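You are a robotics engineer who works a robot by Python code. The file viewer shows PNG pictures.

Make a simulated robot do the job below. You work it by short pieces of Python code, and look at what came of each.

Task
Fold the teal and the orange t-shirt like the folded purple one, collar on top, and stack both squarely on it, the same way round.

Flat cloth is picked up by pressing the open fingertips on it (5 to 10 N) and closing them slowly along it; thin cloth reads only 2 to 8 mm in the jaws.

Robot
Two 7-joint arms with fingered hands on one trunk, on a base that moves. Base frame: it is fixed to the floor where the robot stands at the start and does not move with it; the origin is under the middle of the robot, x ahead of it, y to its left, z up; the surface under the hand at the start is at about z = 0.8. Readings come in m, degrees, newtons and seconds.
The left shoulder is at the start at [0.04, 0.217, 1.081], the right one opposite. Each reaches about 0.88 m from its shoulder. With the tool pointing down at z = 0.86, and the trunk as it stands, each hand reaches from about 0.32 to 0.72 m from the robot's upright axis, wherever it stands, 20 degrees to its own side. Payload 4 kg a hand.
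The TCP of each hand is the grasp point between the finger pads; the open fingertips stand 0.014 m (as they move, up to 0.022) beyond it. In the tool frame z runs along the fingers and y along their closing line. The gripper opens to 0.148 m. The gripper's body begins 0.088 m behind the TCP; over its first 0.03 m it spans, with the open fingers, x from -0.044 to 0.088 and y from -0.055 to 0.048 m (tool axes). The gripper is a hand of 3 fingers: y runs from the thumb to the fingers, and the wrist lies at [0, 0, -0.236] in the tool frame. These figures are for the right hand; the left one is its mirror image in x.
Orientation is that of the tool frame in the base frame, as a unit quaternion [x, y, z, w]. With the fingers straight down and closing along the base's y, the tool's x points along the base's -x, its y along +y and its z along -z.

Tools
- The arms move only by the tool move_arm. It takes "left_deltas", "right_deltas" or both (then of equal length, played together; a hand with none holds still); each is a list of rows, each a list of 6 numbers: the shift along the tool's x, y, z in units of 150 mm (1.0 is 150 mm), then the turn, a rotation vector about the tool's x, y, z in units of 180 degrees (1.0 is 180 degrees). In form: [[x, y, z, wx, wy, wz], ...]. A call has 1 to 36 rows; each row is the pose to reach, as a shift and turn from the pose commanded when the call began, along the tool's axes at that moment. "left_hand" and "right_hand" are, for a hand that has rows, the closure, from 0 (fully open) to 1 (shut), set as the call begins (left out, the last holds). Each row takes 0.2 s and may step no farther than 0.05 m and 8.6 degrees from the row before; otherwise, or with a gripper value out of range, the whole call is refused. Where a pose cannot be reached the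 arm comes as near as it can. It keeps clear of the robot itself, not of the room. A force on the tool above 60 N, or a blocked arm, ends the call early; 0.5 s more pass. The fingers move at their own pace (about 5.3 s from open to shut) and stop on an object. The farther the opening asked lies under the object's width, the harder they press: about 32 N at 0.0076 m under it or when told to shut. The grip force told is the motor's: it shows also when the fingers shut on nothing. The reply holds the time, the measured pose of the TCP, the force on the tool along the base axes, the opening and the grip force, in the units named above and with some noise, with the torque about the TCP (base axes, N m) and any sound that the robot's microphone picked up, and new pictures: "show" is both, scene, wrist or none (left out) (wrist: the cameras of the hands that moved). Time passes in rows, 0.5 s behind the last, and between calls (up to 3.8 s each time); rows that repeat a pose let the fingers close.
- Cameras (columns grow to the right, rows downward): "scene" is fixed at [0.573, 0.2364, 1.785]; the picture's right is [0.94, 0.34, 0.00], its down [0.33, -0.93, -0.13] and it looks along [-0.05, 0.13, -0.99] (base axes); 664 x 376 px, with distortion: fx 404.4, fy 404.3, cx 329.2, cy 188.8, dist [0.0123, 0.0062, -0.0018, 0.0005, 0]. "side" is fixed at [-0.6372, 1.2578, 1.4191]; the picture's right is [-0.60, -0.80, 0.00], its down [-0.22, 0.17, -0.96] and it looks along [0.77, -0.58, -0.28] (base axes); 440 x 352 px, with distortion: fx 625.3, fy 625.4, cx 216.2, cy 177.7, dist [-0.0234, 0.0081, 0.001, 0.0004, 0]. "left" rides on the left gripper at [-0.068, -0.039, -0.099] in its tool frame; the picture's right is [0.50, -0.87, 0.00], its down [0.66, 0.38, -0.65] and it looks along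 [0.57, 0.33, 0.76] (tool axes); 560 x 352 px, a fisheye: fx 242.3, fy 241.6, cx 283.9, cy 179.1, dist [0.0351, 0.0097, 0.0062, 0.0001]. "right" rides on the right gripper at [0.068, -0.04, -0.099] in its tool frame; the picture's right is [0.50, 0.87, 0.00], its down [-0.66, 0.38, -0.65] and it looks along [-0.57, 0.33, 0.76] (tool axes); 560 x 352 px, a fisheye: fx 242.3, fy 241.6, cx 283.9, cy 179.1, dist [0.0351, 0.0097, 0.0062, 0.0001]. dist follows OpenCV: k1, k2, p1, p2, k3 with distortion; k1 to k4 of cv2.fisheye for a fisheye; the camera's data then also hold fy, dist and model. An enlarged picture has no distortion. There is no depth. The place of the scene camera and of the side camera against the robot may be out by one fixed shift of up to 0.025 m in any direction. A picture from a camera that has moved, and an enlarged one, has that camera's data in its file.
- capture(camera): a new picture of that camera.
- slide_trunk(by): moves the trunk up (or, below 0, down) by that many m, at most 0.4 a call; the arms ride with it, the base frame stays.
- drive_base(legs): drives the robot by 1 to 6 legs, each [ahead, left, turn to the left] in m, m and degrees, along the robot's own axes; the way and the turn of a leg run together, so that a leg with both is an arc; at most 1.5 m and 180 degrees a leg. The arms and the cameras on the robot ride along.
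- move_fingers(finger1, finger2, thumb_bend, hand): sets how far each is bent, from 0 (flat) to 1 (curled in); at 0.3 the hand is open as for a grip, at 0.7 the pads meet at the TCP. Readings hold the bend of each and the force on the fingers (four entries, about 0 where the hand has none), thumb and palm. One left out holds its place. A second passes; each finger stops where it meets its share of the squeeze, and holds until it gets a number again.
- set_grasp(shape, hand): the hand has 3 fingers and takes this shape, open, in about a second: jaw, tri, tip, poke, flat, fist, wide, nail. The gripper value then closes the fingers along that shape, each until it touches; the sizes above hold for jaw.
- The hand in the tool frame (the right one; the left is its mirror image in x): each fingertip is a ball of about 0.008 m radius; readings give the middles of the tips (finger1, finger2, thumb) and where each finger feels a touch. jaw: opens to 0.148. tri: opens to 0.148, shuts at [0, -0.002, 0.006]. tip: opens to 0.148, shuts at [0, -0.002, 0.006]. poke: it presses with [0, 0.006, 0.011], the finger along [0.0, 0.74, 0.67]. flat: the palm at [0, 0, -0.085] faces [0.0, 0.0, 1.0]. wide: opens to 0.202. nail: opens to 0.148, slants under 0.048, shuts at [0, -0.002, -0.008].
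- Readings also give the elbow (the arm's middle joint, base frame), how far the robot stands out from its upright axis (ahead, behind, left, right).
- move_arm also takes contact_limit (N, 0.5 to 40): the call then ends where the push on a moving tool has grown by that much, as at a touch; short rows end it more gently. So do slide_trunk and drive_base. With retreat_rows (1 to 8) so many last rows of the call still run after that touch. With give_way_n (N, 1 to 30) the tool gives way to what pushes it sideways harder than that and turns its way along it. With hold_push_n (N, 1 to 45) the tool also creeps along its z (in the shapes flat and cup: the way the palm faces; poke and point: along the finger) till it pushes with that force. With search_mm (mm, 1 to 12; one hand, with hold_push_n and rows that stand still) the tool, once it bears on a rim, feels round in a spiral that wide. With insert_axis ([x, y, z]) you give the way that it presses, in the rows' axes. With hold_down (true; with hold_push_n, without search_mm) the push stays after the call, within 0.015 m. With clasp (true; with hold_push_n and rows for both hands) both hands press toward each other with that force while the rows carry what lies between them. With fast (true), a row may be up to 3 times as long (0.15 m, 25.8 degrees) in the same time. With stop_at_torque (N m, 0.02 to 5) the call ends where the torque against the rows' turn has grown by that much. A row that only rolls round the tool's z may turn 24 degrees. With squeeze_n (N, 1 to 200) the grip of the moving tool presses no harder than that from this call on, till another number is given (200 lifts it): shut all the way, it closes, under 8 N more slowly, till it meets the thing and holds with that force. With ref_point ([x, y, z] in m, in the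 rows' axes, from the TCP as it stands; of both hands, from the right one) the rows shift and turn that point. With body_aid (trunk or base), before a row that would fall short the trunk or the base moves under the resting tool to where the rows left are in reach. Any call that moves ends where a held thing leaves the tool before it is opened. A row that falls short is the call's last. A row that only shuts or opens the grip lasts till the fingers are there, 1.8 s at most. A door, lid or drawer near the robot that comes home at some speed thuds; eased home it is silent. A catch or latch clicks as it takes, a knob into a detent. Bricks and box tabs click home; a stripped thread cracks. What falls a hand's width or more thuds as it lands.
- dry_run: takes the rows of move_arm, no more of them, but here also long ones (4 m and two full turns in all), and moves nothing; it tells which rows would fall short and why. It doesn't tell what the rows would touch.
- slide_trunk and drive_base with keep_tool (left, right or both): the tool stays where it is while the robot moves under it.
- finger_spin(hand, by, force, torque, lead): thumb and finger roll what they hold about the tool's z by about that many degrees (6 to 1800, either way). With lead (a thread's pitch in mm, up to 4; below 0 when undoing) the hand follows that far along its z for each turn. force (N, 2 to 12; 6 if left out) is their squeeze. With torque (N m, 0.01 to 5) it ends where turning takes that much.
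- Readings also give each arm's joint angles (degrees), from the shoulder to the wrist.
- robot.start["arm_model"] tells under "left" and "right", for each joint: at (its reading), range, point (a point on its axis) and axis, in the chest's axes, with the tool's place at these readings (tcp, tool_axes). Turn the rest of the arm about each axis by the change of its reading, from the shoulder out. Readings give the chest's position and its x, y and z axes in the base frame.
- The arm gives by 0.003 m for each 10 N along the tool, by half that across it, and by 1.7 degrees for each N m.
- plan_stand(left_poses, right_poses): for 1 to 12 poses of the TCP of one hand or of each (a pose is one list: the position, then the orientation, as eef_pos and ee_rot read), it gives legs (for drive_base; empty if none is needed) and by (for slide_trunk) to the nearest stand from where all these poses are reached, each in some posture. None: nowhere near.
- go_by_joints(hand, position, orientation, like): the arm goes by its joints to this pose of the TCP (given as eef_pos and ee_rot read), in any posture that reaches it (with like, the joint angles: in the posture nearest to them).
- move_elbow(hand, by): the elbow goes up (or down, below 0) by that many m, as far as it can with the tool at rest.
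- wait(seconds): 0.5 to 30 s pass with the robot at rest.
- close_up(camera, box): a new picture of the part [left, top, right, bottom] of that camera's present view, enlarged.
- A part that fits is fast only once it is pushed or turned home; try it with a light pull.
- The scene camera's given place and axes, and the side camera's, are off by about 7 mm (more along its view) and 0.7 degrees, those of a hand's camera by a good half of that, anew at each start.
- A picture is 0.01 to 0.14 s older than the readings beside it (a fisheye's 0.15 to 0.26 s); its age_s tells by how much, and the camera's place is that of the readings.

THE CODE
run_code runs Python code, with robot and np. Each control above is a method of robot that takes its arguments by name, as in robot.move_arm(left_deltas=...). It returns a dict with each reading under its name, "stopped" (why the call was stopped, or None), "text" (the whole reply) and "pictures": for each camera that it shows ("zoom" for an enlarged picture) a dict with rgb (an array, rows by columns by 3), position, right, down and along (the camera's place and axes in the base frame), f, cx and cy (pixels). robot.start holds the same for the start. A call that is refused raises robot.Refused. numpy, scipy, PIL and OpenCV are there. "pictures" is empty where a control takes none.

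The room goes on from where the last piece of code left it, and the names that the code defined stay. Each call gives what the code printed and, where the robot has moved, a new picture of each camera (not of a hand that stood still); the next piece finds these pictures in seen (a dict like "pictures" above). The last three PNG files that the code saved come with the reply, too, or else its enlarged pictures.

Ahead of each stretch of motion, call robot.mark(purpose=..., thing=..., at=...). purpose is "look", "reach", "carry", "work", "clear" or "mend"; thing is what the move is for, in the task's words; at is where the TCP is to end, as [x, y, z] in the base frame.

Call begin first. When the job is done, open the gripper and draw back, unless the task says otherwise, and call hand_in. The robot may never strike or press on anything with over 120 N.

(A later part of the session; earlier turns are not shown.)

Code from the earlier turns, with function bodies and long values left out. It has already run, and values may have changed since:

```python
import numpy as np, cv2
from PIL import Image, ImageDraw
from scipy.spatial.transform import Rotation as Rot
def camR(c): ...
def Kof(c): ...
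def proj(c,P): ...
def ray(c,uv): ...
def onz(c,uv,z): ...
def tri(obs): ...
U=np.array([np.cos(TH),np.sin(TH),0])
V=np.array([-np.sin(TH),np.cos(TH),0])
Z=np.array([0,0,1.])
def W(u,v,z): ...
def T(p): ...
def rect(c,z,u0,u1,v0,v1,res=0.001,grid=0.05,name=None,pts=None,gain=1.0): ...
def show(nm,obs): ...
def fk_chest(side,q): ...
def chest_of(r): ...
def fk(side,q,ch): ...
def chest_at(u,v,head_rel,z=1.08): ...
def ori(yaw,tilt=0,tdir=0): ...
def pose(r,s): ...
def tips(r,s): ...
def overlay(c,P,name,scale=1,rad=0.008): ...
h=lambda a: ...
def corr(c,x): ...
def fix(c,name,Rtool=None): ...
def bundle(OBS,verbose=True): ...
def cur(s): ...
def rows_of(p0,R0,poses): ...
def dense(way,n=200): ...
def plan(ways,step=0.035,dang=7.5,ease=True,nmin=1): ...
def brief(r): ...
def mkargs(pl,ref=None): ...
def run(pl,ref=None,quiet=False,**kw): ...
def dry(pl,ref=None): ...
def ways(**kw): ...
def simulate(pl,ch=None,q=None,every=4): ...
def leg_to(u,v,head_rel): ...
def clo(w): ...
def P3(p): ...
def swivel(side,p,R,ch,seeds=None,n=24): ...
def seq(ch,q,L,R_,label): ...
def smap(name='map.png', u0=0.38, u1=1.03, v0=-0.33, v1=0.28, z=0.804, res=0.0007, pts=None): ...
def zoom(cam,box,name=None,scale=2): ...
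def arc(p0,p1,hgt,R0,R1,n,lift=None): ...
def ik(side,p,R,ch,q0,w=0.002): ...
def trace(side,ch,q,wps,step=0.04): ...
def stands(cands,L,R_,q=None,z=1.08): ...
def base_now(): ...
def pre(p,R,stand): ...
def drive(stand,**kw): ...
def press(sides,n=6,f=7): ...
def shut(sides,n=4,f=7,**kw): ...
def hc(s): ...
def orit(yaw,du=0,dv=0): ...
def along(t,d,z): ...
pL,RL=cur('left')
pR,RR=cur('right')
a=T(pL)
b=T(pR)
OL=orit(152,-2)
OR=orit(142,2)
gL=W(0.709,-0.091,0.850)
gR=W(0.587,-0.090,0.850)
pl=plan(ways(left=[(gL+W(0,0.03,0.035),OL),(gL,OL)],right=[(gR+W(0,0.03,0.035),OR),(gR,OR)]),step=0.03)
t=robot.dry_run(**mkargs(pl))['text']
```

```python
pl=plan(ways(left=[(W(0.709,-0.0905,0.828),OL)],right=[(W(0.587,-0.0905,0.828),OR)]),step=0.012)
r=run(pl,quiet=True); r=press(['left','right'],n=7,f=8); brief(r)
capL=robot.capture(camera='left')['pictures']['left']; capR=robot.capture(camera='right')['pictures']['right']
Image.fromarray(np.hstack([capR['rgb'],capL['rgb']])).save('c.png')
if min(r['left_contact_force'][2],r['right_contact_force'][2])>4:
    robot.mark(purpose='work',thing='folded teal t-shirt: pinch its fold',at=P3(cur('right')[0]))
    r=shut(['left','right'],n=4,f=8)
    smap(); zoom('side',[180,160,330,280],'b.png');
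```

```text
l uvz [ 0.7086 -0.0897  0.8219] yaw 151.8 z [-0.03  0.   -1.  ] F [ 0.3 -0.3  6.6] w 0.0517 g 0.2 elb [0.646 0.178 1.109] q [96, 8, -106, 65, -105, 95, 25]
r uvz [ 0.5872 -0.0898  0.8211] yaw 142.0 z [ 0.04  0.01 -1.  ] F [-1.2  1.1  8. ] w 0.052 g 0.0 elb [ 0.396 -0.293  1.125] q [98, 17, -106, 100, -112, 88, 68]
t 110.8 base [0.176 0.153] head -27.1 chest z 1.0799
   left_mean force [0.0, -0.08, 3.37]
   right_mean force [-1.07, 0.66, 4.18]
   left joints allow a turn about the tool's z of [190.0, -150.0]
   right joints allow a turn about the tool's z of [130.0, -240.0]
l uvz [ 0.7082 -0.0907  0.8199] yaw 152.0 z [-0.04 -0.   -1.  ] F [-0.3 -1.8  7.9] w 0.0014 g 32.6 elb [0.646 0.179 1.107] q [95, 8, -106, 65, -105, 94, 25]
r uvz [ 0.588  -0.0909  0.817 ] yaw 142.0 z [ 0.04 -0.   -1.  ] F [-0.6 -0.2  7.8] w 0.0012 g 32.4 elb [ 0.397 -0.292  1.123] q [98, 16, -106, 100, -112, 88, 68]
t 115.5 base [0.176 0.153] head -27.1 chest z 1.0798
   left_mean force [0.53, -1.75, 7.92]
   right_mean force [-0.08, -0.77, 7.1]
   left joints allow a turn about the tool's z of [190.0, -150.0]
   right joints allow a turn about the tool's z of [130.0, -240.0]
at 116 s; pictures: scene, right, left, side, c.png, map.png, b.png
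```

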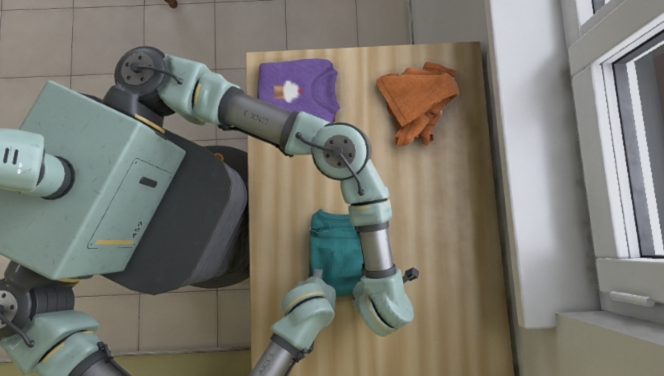

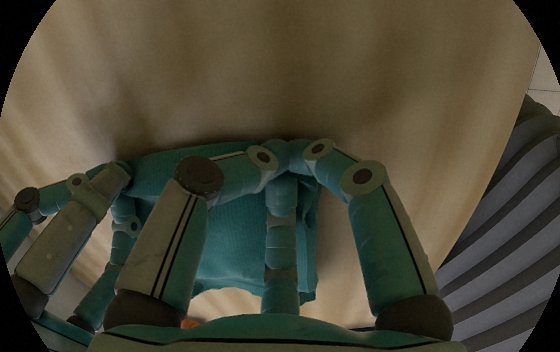

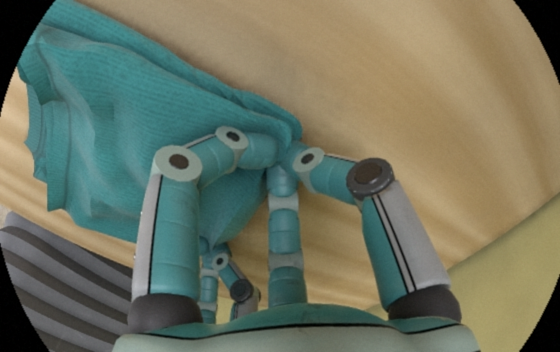

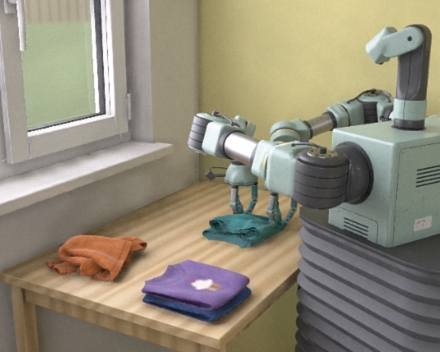

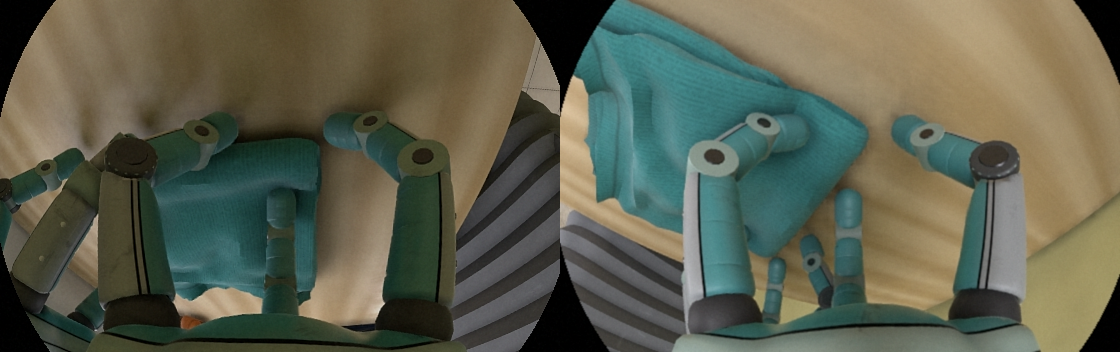

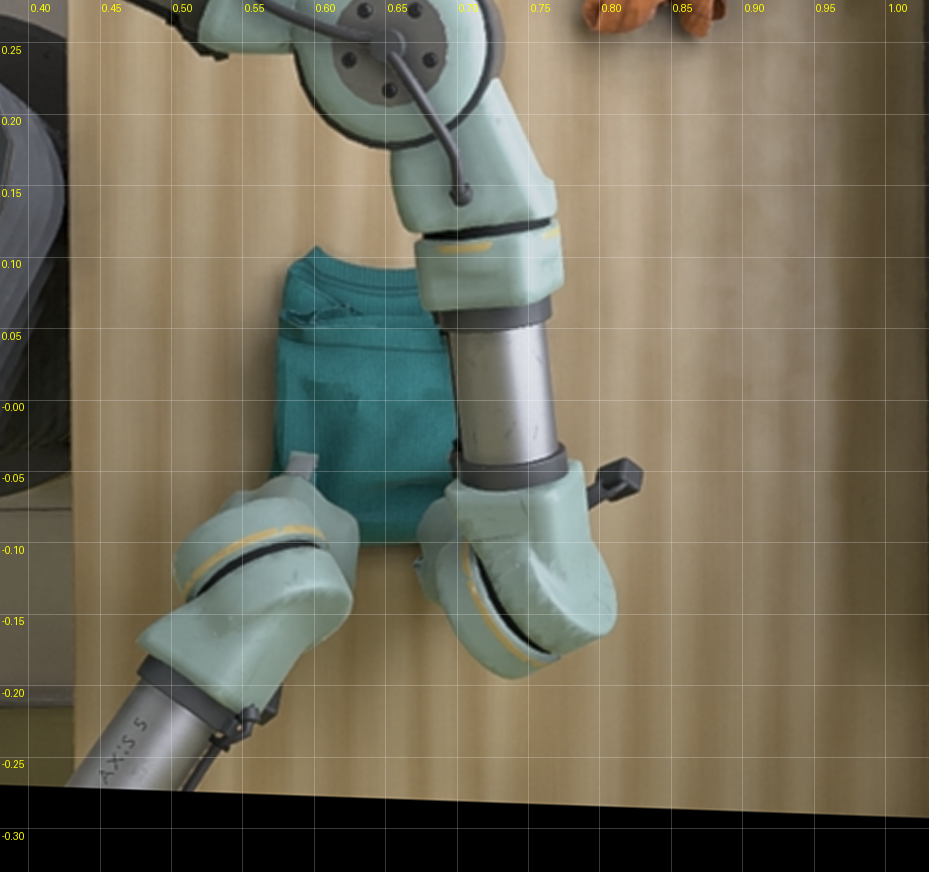

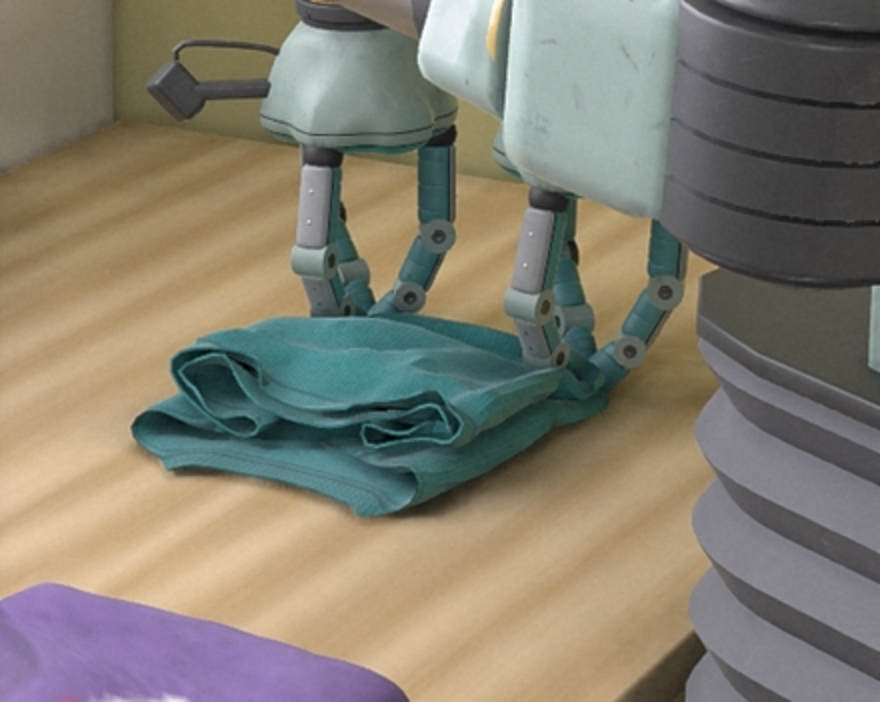

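```python
pL,RL=cur('left'); pR,RR=cur('right'); a=T(pL); b=T(pR)
pl=plan(ways(left=[(along(a,0.010,0.836),RL),(along(a,0.041,0.843),RL)],right=[(along(b,0.010,0.835),RR),(along(b,0.041,0.843),RR)]),step=0.009)
robot.mark(purpose='mend',thing='folded teal t-shirt: even out its halves',at=P3(along(b,0.041,0.843)))
r=run(pl); smap(); zoom('side',[180,160,330,280],'b.png');
```

```text
l uvz [ 0.7108 -0.0486  0.8389] yaw 151.8 z [-0.03 -0.   -1.  ] F [-0.4 -0.  -0.2] w 0.0013 g 31.9 elb [0.66  0.224 1.125] q [98, 16, -106, 76, -106, 95, 28]
r uvz [ 0.5901 -0.0499  0.8388] yaw 142.0 z [ 0.03 -0.   -1.  ] F [0.5 0.4 0. ] w 0.001 g 32.3 elb [ 0.414 -0.265  1.137] q [100, 12, -104, 100, -111, 90, 71]
t 117.4 base [0.176 0.153] head -27.1 chest z 1.0798
   left joints allow a turn about the tool's z of [200.0, -150.0]
   right joints allow a turn about the tool's z of [130.0, -240.0]
at 117 s; pictures: scene, right, left, side, map.png, b.png
```

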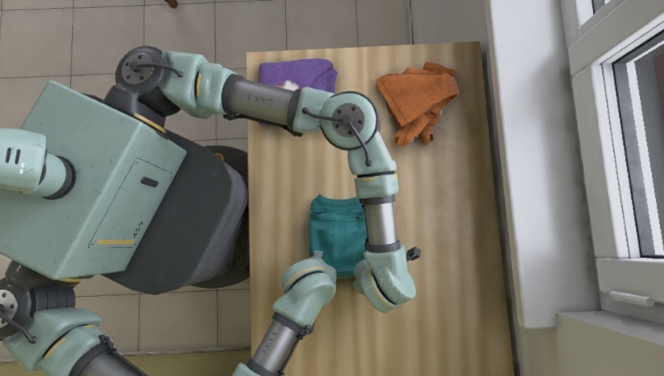

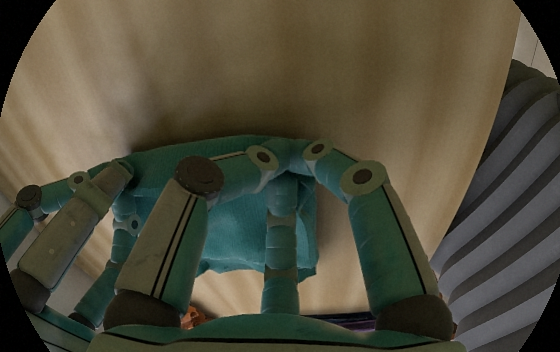

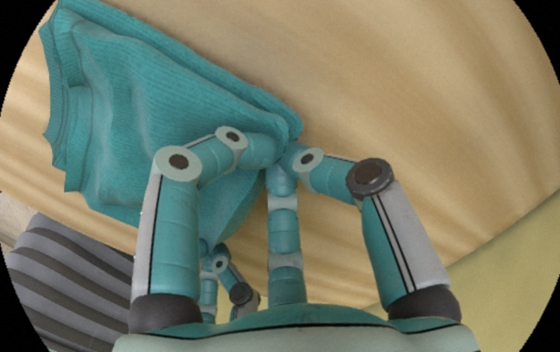

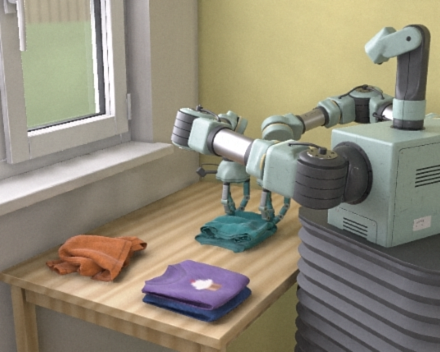

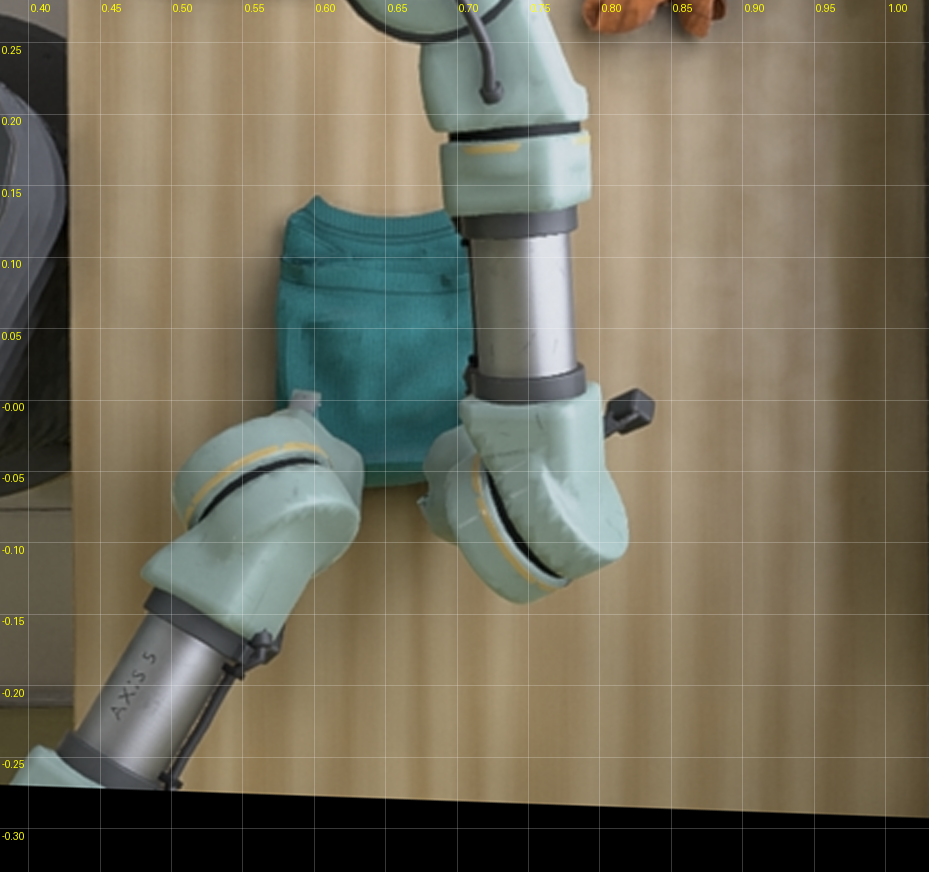

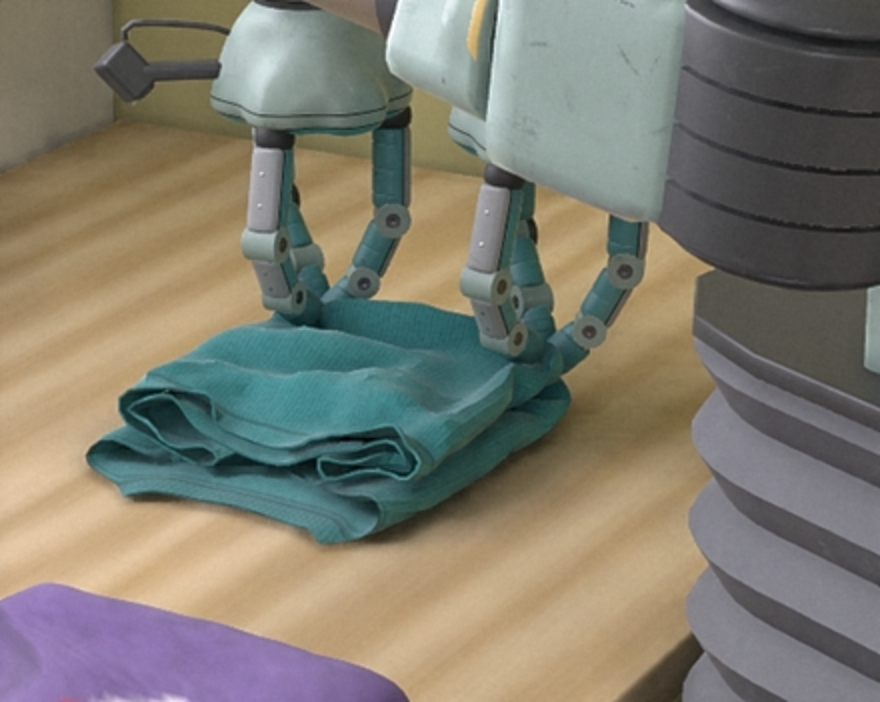

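```python
pL,RL=cur('left'); pR,RR=cur('right'); a=T(pL); b=T(pR)
pl=plan(ways(left=[(along(a,0.075,0.837),orit(152,-2,5))],right=[(along(b,0.075,0.837),orit(142,2,5))]),step=0.012)
r=run(pl,quiet=True)
pL,RL=cur('left'); pR,RR=cur('right'); a=T(pL); b=T(pR)
OL=orit(152,-2,25); OR=orit(142,2,25)
pl=plan(ways(left=[(along(a,-0.004,0.842),orit(152,-2,10)),(along(a,-0.014,0.858),OL)],right=[(along(b,-0.004,0.842),orit(142,2,10)),(along(b,-0.014,0.858),OR)]),step=0.006,dang=4)
pl={s:[cur(s)]*2+pl[s] for s in pl}
simulate(pl); t=robot.dry_run(**mkargs(pl))['text']; print(t)
if t.startswith('every'):
    r=run(pl,left_hand=clo(0.046),right_hand=clo(0.046)); smap(); zoom('side',[170,170,320,290],'b.png');
```

```text
left rows 9 worst 0.0000 q [104, 5, -122, 64, -105, 116, 10] elbow end [0.634 0.164 1.154] elbow v [0.164 0.272] zmin 1.134
right rows 9 worst 0.0000 q [89, 17, -90, 98, -101, 81, 66] elbow end [ 0.399 -0.296  1.073] elbow v [-0.296 -0.23 ] zmin 1.073
every row is in reach
left fingertips at the last pose, as now bent (base frame): [[0.651, 0.291, 0.864], [0.649, 0.278, 0.853], [0.658, 0.28, 0.854]]
right fingertips at the last pose, as now bent (base frame): [[0.538, 0.234, 0.852], [0.543, 0.245, 0.864], [0.547, 0.234, 0.853]]
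l uvz [0.7144 0.0116 0.8585] yaw 154.3 z [-0.04  0.42 -0.9 ] F [ 0.8 -0.4 -0.8] w 0.0467 g 0.1 elb [0.633 0.167 1.158] q [105, 5, -122, 65, -104, 116, 11]
r uvz [0.5934 0.0114 0.8578] yaw 144.7 z [ 0.03  0.42 -0.91] F [-0.1  2.   0.2] w 0.0473 g 0.1 elb [ 0.397 -0.296  1.075] q [89, 17, -90, 99, -101, 81, 67]
t 124.4 base [0.176 0.153] head -27.1 chest z 1.0798
   left joints allow a turn about the tool's z of [180.0, -170.0]
   right joints allow a turn about the tool's z of [110.0, -230.0]
at 124 s; pictures: scene, right, left, side, map.png, b.png
```

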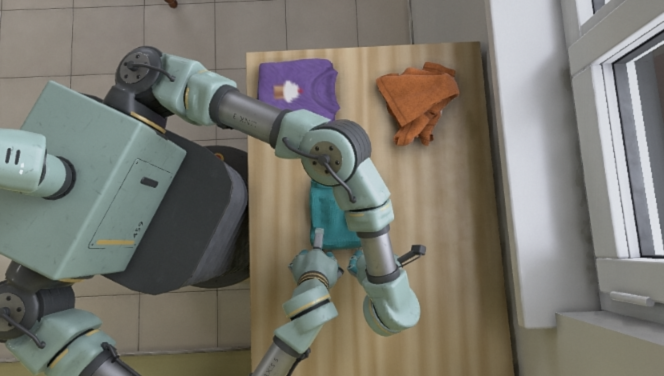

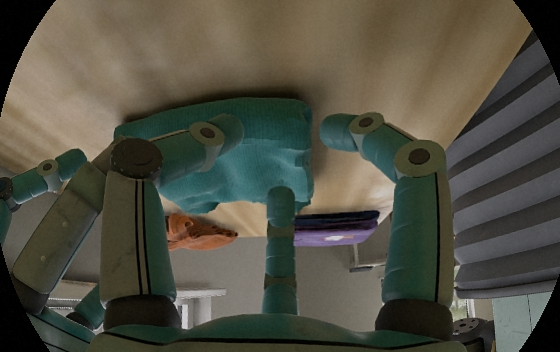

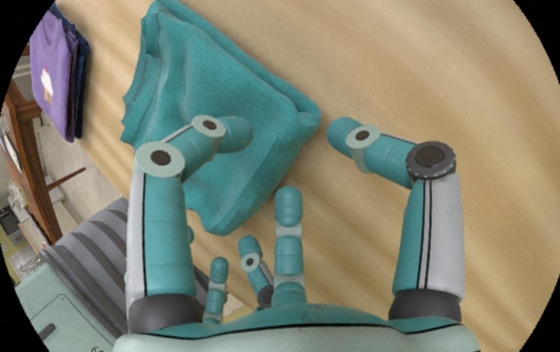

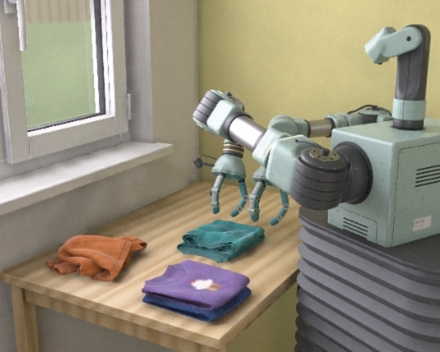

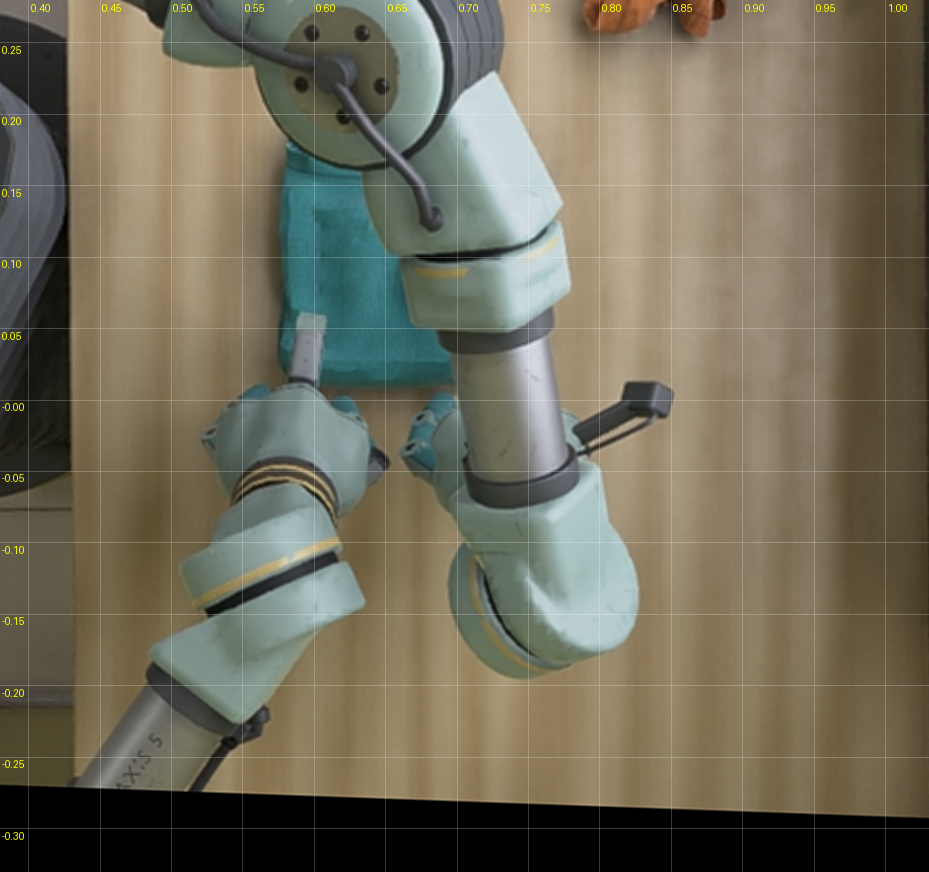

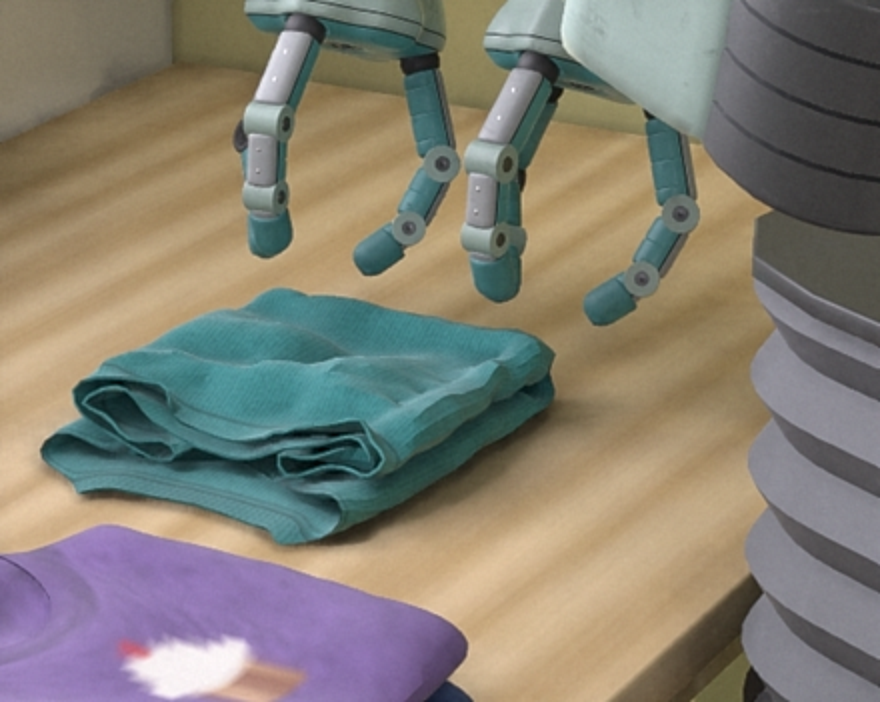

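```python
cr,cl=hc('right'),hc('left')
print(T(onz(cr,(310,105),0.815)),T(onz(cl,(320,120),0.815)),T(onz(cl,(220,236),0.815)),T(onz(cr,(250,98),0.81)))
OL=orit(151,-2,25); OR=orit(147,2,25)
gL=W(0.7155,0.0115,0.826); gR=W(0.596,0.012,0.826)
pl=plan(ways(left=[(gL,OL)],right=[(gR,OR)]),step=0.012)
t=robot.dry_run(**mkargs(pl))['text']; print(t)
if t.startswith('every'):
    robot.mark(purpose='reach',thing='folded teal t-shirt, corners of its fold',at=P3(gR))
    r=run(pl); r=press(['left','right'],n=6,f=5); brief(r)
    print(np.round(T(tips(r,'left')),4),np.round(T(tips(r,'right')),4))
    zoom('side',[170,170,320,290],'b.png');
```

```text
[0.57628268 0.01637857 0.815     ] [0.73260801 0.01536464 0.815     ] [0.56727946 0.02208656 0.815     ] [0.61324832 0.00923028 0.81      ]
every row is in reach
left fingertips at the last pose, as now bent (base frame): [[0.647, 0.307, 0.834], [0.638, 0.257, 0.815], [0.688, 0.278, 0.813]]
right fingertips at the last pose, as now bent (base frame): [[0.527, 0.215, 0.814], [0.538, 0.263, 0.834], [0.578, 0.232, 0.815]]
l uvz [0.7153 0.0112 0.8256] yaw 153.9 z [-0.03  0.43 -0.9 ] F [ 1.3  0.  -0.8] w 0.0467 g 0.2 elb [0.636 0.164 1.135] q [101, 5, -122, 64, -105, 113, 12]
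r uvz [0.596  0.0117 0.826 ] yaw 149.5 z [ 0.03  0.43 -0.9 ] F [-0.1  1.8 -0.3] w 0.0473 g 0.1 elb [ 0.397 -0.294  1.056] q [86, 17, -92, 98, -102, 78, 62]
t 125.8 base [0.176 0.153] head -27.1 chest z 1.0798
   left joints allow a turn about the tool's z of [180.0, -180.0]
   right joints allow a turn about the tool's z of [140.0, -230.0]
l uvz [0.7157 0.0131 0.8226] yaw 153.8 z [-0.03  0.42 -0.91] F [ 2.5 -1.8  6.2] w 0.045 g 0.1 elb [0.637 0.168 1.134] q [101, 6, -122, 65, -106, 113, 13]
r uvz [0.5963 0.0141 0.822 ] yaw 149.5 z [ 0.03  0.42 -0.91] F [-1.5 -1.   6.7] w 0.0452 g 0.0 elb [ 0.399 -0.292  1.053] q [86, 16, -92, 98, -103, 78, 62]
t 127.6 base [0.176 0.153] head -27.1 chest z 1.0798
   left_mean force [2.38, -0.55, 3.35]
   left_touch [None, None, [0.0048, -0.0314, 0.0151]]
   right_mean force [-0.7, -0.14, 3.79]
   right_touch [[0.0279, 0.0115, 0.0145], None, [0.0055, -0.0327, 0.0145]]
   left joints allow a turn about the tool's z of [180.0, -180.0]
   right joints allow a turn about the tool's z of [140.0, -230.0]
[[0.7151 0.0448 0.83  ]
 [0.6885 0.0011 0.8117]
 [0.7415 0.0027 0.8106]] [[0.5686 0.0052 0.8099]
 [0.5968 0.0443 0.83  ]
 [0.6221 0.0009 0.81  ]]
at 128 s; pictures: scene, right, left, side, b.png
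```

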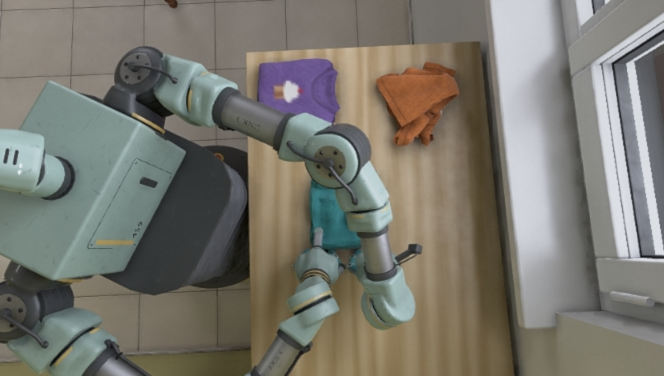

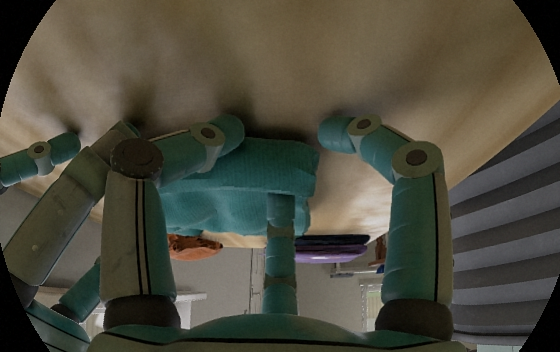

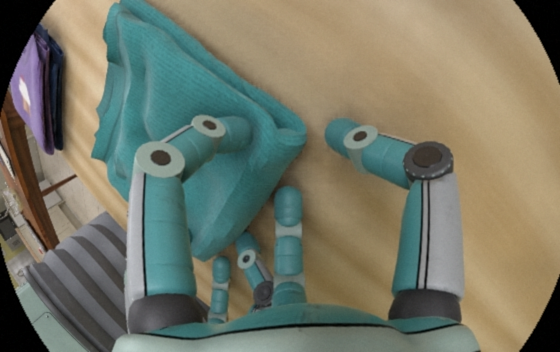

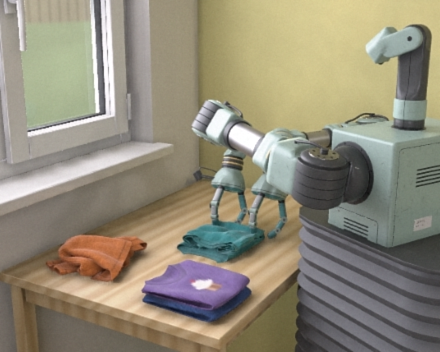

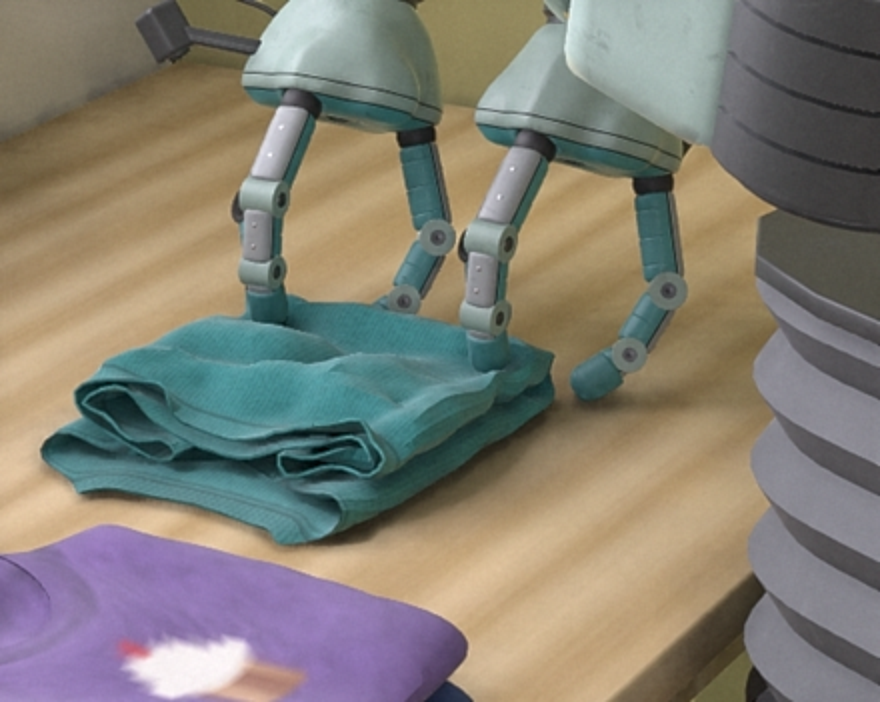

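```python
pl={}
for s in ('left','right'):
    p,R=cur(s); pl[s]=[(p+V*0.018*f-Z*0.0035*max(0,(f-0.15)/0.85),R) for f in np.r_[np.linspace(0.08,1,8),1,1]]
robot.mark(purpose='work',thing='folded teal t-shirt: grip its fold',at=P3(pl['right'][-1][0]))
r=run(pl,left_hand=1.0,right_hand=1.0); smap(); zoom('side',[170,170,320,290],'b.png'); zoom('left',[200,50,380,230],'a.png',1);
```

```text
l uvz [0.7158 0.0327 0.8183] yaw 153.9 z [-0.04  0.42 -0.9 ] F [1.2 0.7 4.5] w 0.0006 g 32.3 elb [0.645 0.184 1.135] q [101, 8, -122, 69, -106, 112, 15]
r uvz [0.5966 0.0337 0.8168] yaw 149.5 z [ 0.03  0.43 -0.9 ] F [0.6 1.6 1.5] w 0.0 g 32.4 elb [ 0.408 -0.28   1.048] q [85, 14, -92, 98, -104, 77, 65]
t 130.3 base [0.176 0.153] head -27.1 chest z 1.0798
   left_mean force [0.87, 0.43, 4.25]
   right_mean force [-0.3, 0.73, 2.98]
   left joints allow a turn about the tool's z of [180.0, -180.0]
   right joints allow a turn about the tool's z of [140.0, -230.0]
at 130 s; pictures: scene, right, left, side, map.png, b.png, a.png
```

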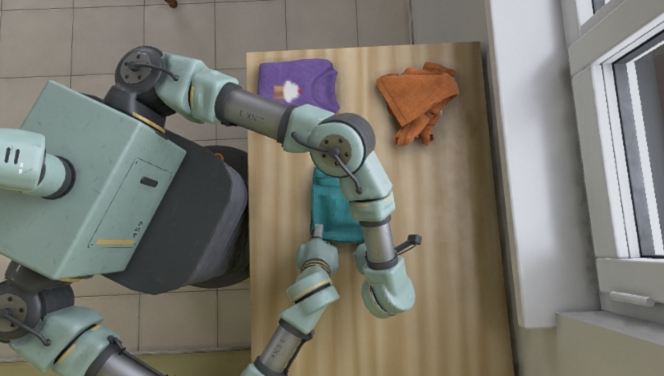

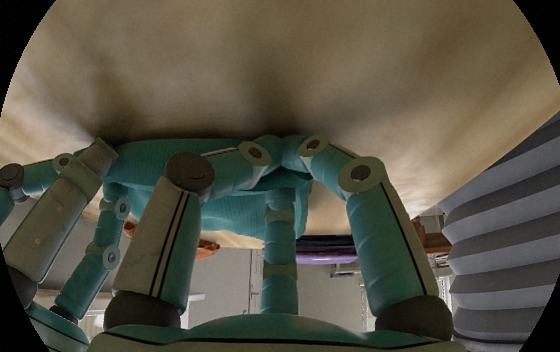

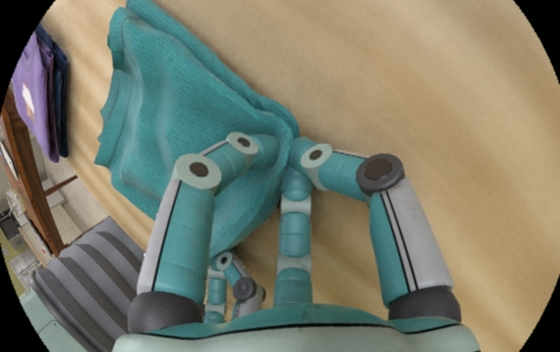

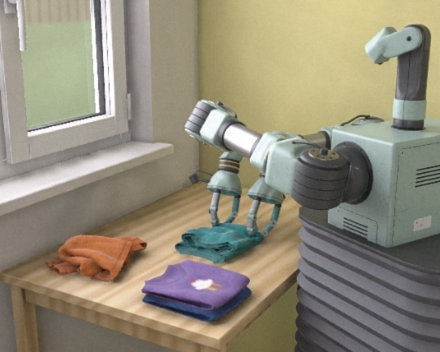

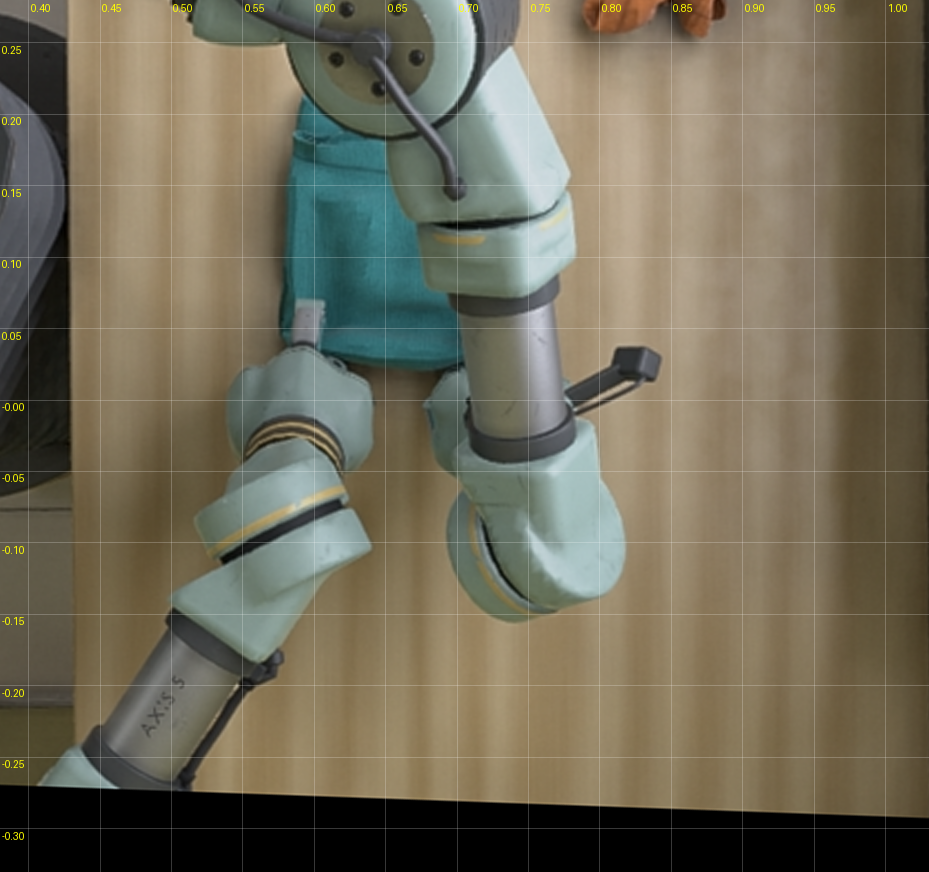

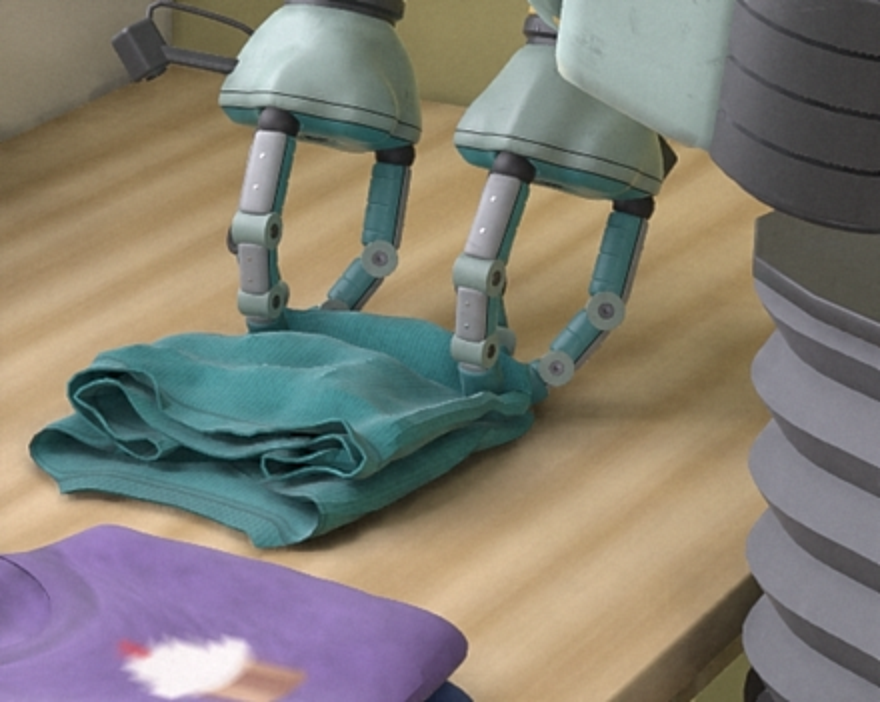

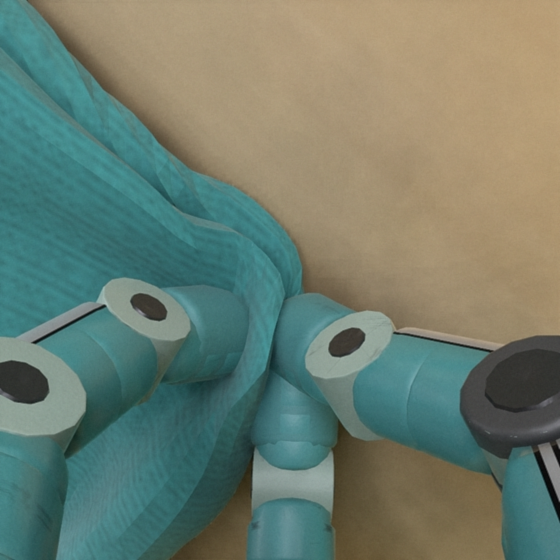

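```python
for s in ('left','right'): print(r[s+'_fingertips'],r[s+'_bend'],r[s+'_finger forces'])
pL,RL=cur('left'); pR,RR=cur('right'); a=T(pL); b=T(pR)
pl=plan(ways(left=[(along(a,0.035,0.895),orit(151,-2,15))],right=[(along(b,0.035,0.895),orit(147,2,15))]),step=0.012,dang=3)
robot.mark(purpose='carry',thing='folded teal t-shirt onto the purple one',at=P3(W(0.475,0.325,0.87)))
r=run(pl); smap(); zoom('side',[160,150,320,290],'b.png'); zoom('left',[150,30,400,280],'a.png',1);
```

```text
[[-0.0092, 0.0077, 0.0065], [0.0072, -0.0016, 0.0027], [-0.0004, -0.0057, 0.005]] [0.68, 0.71, 0.7] [0.1, 0.0, 0.0, 0.1, 0.0, 0.0]
[[0.0039, 0.0032, 0.006], [-0.0143, 0.0077, 0.0058], [0.0005, -0.0055, 0.0047]] [0.71, 0.65, 0.7] [0.0, 0.1, 0.1, 0.1, 0.0, 0.0]
l uvz [0.7177 0.0674 0.8933] yaw 151.9 z [-0.04  0.25 -0.97] F [ 0.2 -0.3 -1. ] w 0.0 g 14.6 elb [0.656 0.274 1.188] q [110, 22, -116, 85, -104, 109, 18]
r uvz [0.5985 0.0682 0.8941] yaw 147.8 z [ 0.03  0.26 -0.97] F [-0.4  1.1 -0.1] w 0.0 g 14.7 elb [ 0.438 -0.228  1.13 ] q [98, 5, -92, 96, -103, 88, 71]
t 133.4 base [0.176 0.153] head -27.1 chest z 1.0798
   left joints allow a turn about the tool's z of [190.0, -160.0]
   right joints allow a turn about the tool's z of [130.0, -240.0]
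at 135 s; pictures: scene, right, left, side, map.png, b.png, a.png
```

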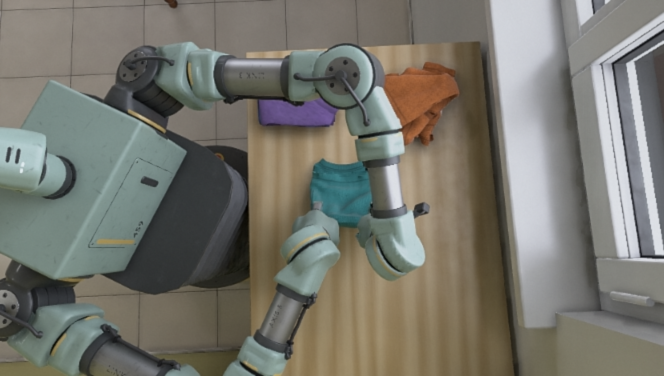

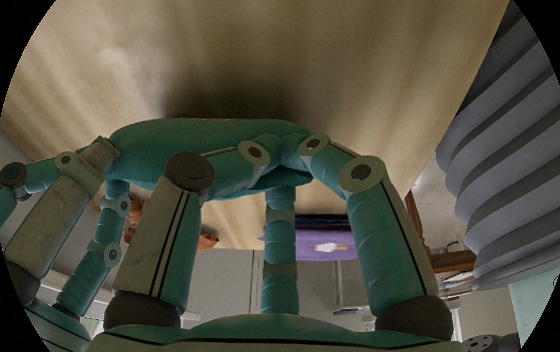

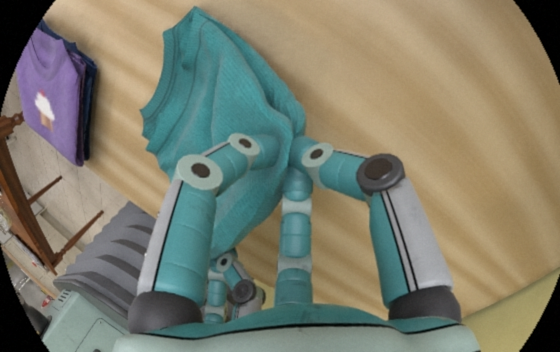

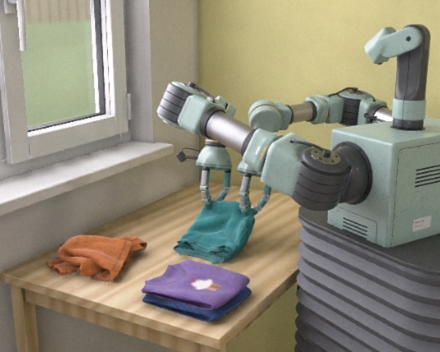

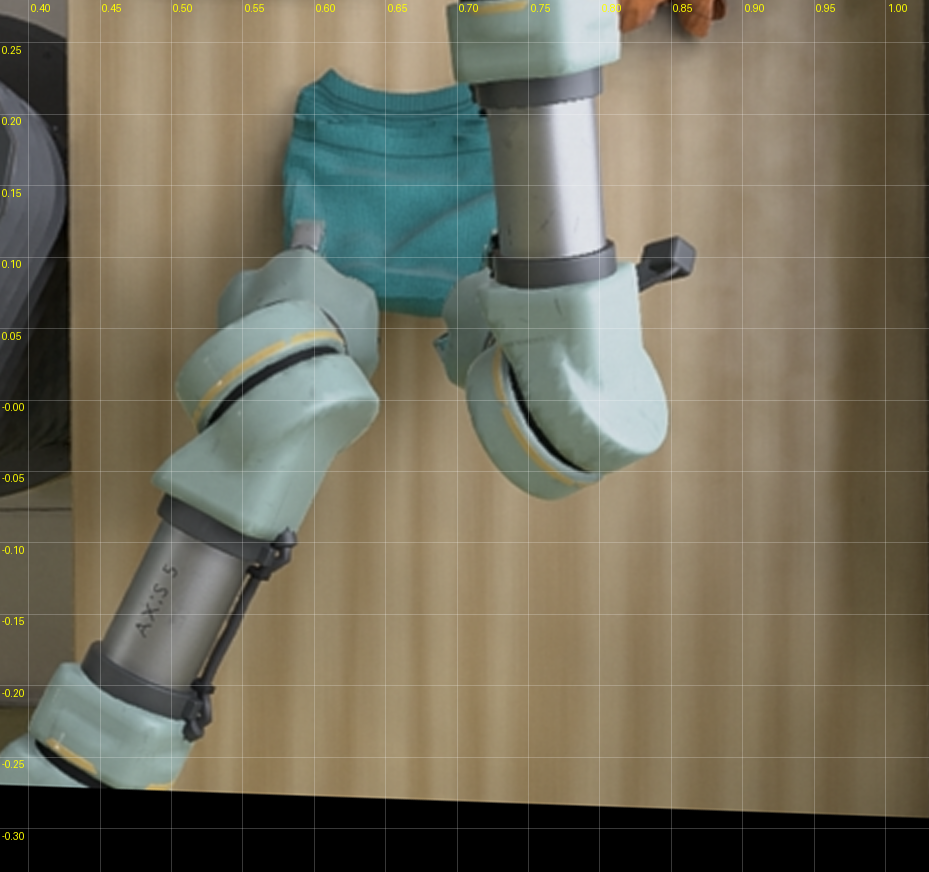

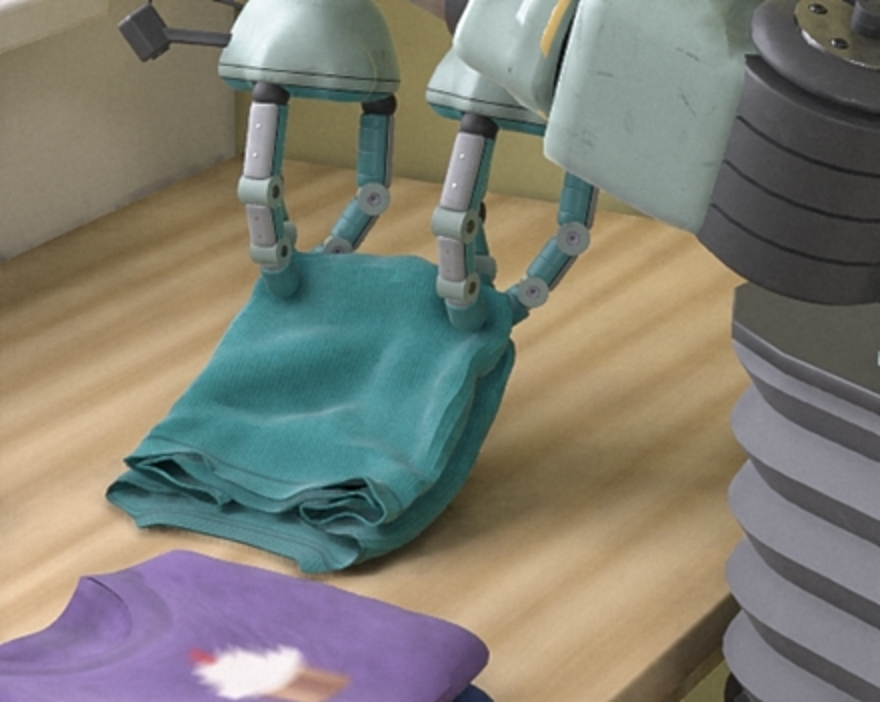

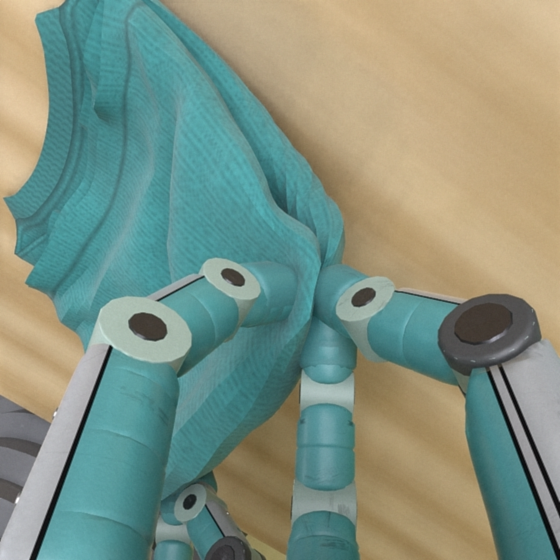

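```python
pL,RL=cur('left'); pR,RR=cur('right'); a=T(pL); b=T(pR)
HS=0.0597
def pair(cu,cv,z,rot,tilt,yl=151,yr=147,out=2):
    """both hands about a centre; rot=0: left hand toward +u; tilt>0: fingers lean toward the (turned) +v"""
    D=Rot.from_euler('z',rot,degrees=True).as_matrix(); c=W(cu,cv,z)
    return {'left':(c+D@U*HS,D@orit(yl,-out,tilt)),'right':(c-D@U*HS,D@orit(yr,out,tilt))}
SC=(0.075,0.39,-10)
st0=pair(0.685,0.387,1.088,90,-15)
lay=[st0,pair(0.66,0.387,1.06,90,-18),pair(0.478,0.387,0.872,90,-28),pair(0.44,0.387,0.885,90,-15)]
up=[pair(0.66,0.13,1.0,0,5),pair(0.67,0.12,1.07,8,0)]
wy={s:[cur(s)]+[w[s] for w in up]+[pre(*st0[s],SC)] for s in ('left','right')}
pl=plan(wy,step=0.022,dang=5.5)
print([T(pl[s][-1][0]) for s in pl]); qq=simulate(pl); dry(pl)
res=stands([SC],[w['left'] for w in lay],[w['right'] for w in lay],q=qq)
p2={s:[w[s] for w in up]+[pre(*w[s],SC) for w in lay] for s in ('left','right')}
print(robot.dry_run(**mkargs(p2))['text'].split('\n')[0])
```

```text
[array([0.77562546, 0.02754868, 1.088     ]), array([ 0.74051705, -0.08657301,  1.088     ])]
left rows 24 worst 0.0000 q [123, 26, -103, 77, -108, 108, 85] elbow end [0.631 0.312 1.26 ] elbow v [0.281 0.386] zmin 1.190
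right rows 24 worst 0.0000 q [120, -3, -103, 49, -99, 104, -49] elbow end [ 0.421 -0.164  1.256] elbow v [-0.22  -0.102] zmin 1.135
every row is in reach
left fingertips at the last pose, as now bent (base frame): [[0.698, 0.31, 1.078], [0.717, 0.312, 1.085], [0.712, 0.32, 1.083]]
right fingertips at the last pose, as now bent (base frame): [[0.724, 0.192, 1.082], [0.705, 0.197, 1.077], [0.724, 0.202, 1.083]]
(0.075, 0.39, -10) | l elb v 0.65..0.73 zmin 1.16 q2 21..35 q4 85..143 q6 73..105 q7 93..171 err 0.006 | r elb v 0.05..0.13 zmin 1.17 q2 1..14 q4 61..131 q6 87..98 q7 -38..27 err 0.000
left hand would fall short: row 5, 6 (row 5: joint 4 at its end (1 is at the shoulder); short by 0.021 m and 1.0 degrees; the last pose is in reach with the trunk moved by -0.05 m; with body_aid the robot looks for a place from which the rows are in reach)
at 140 s; pictures: scene, side
```

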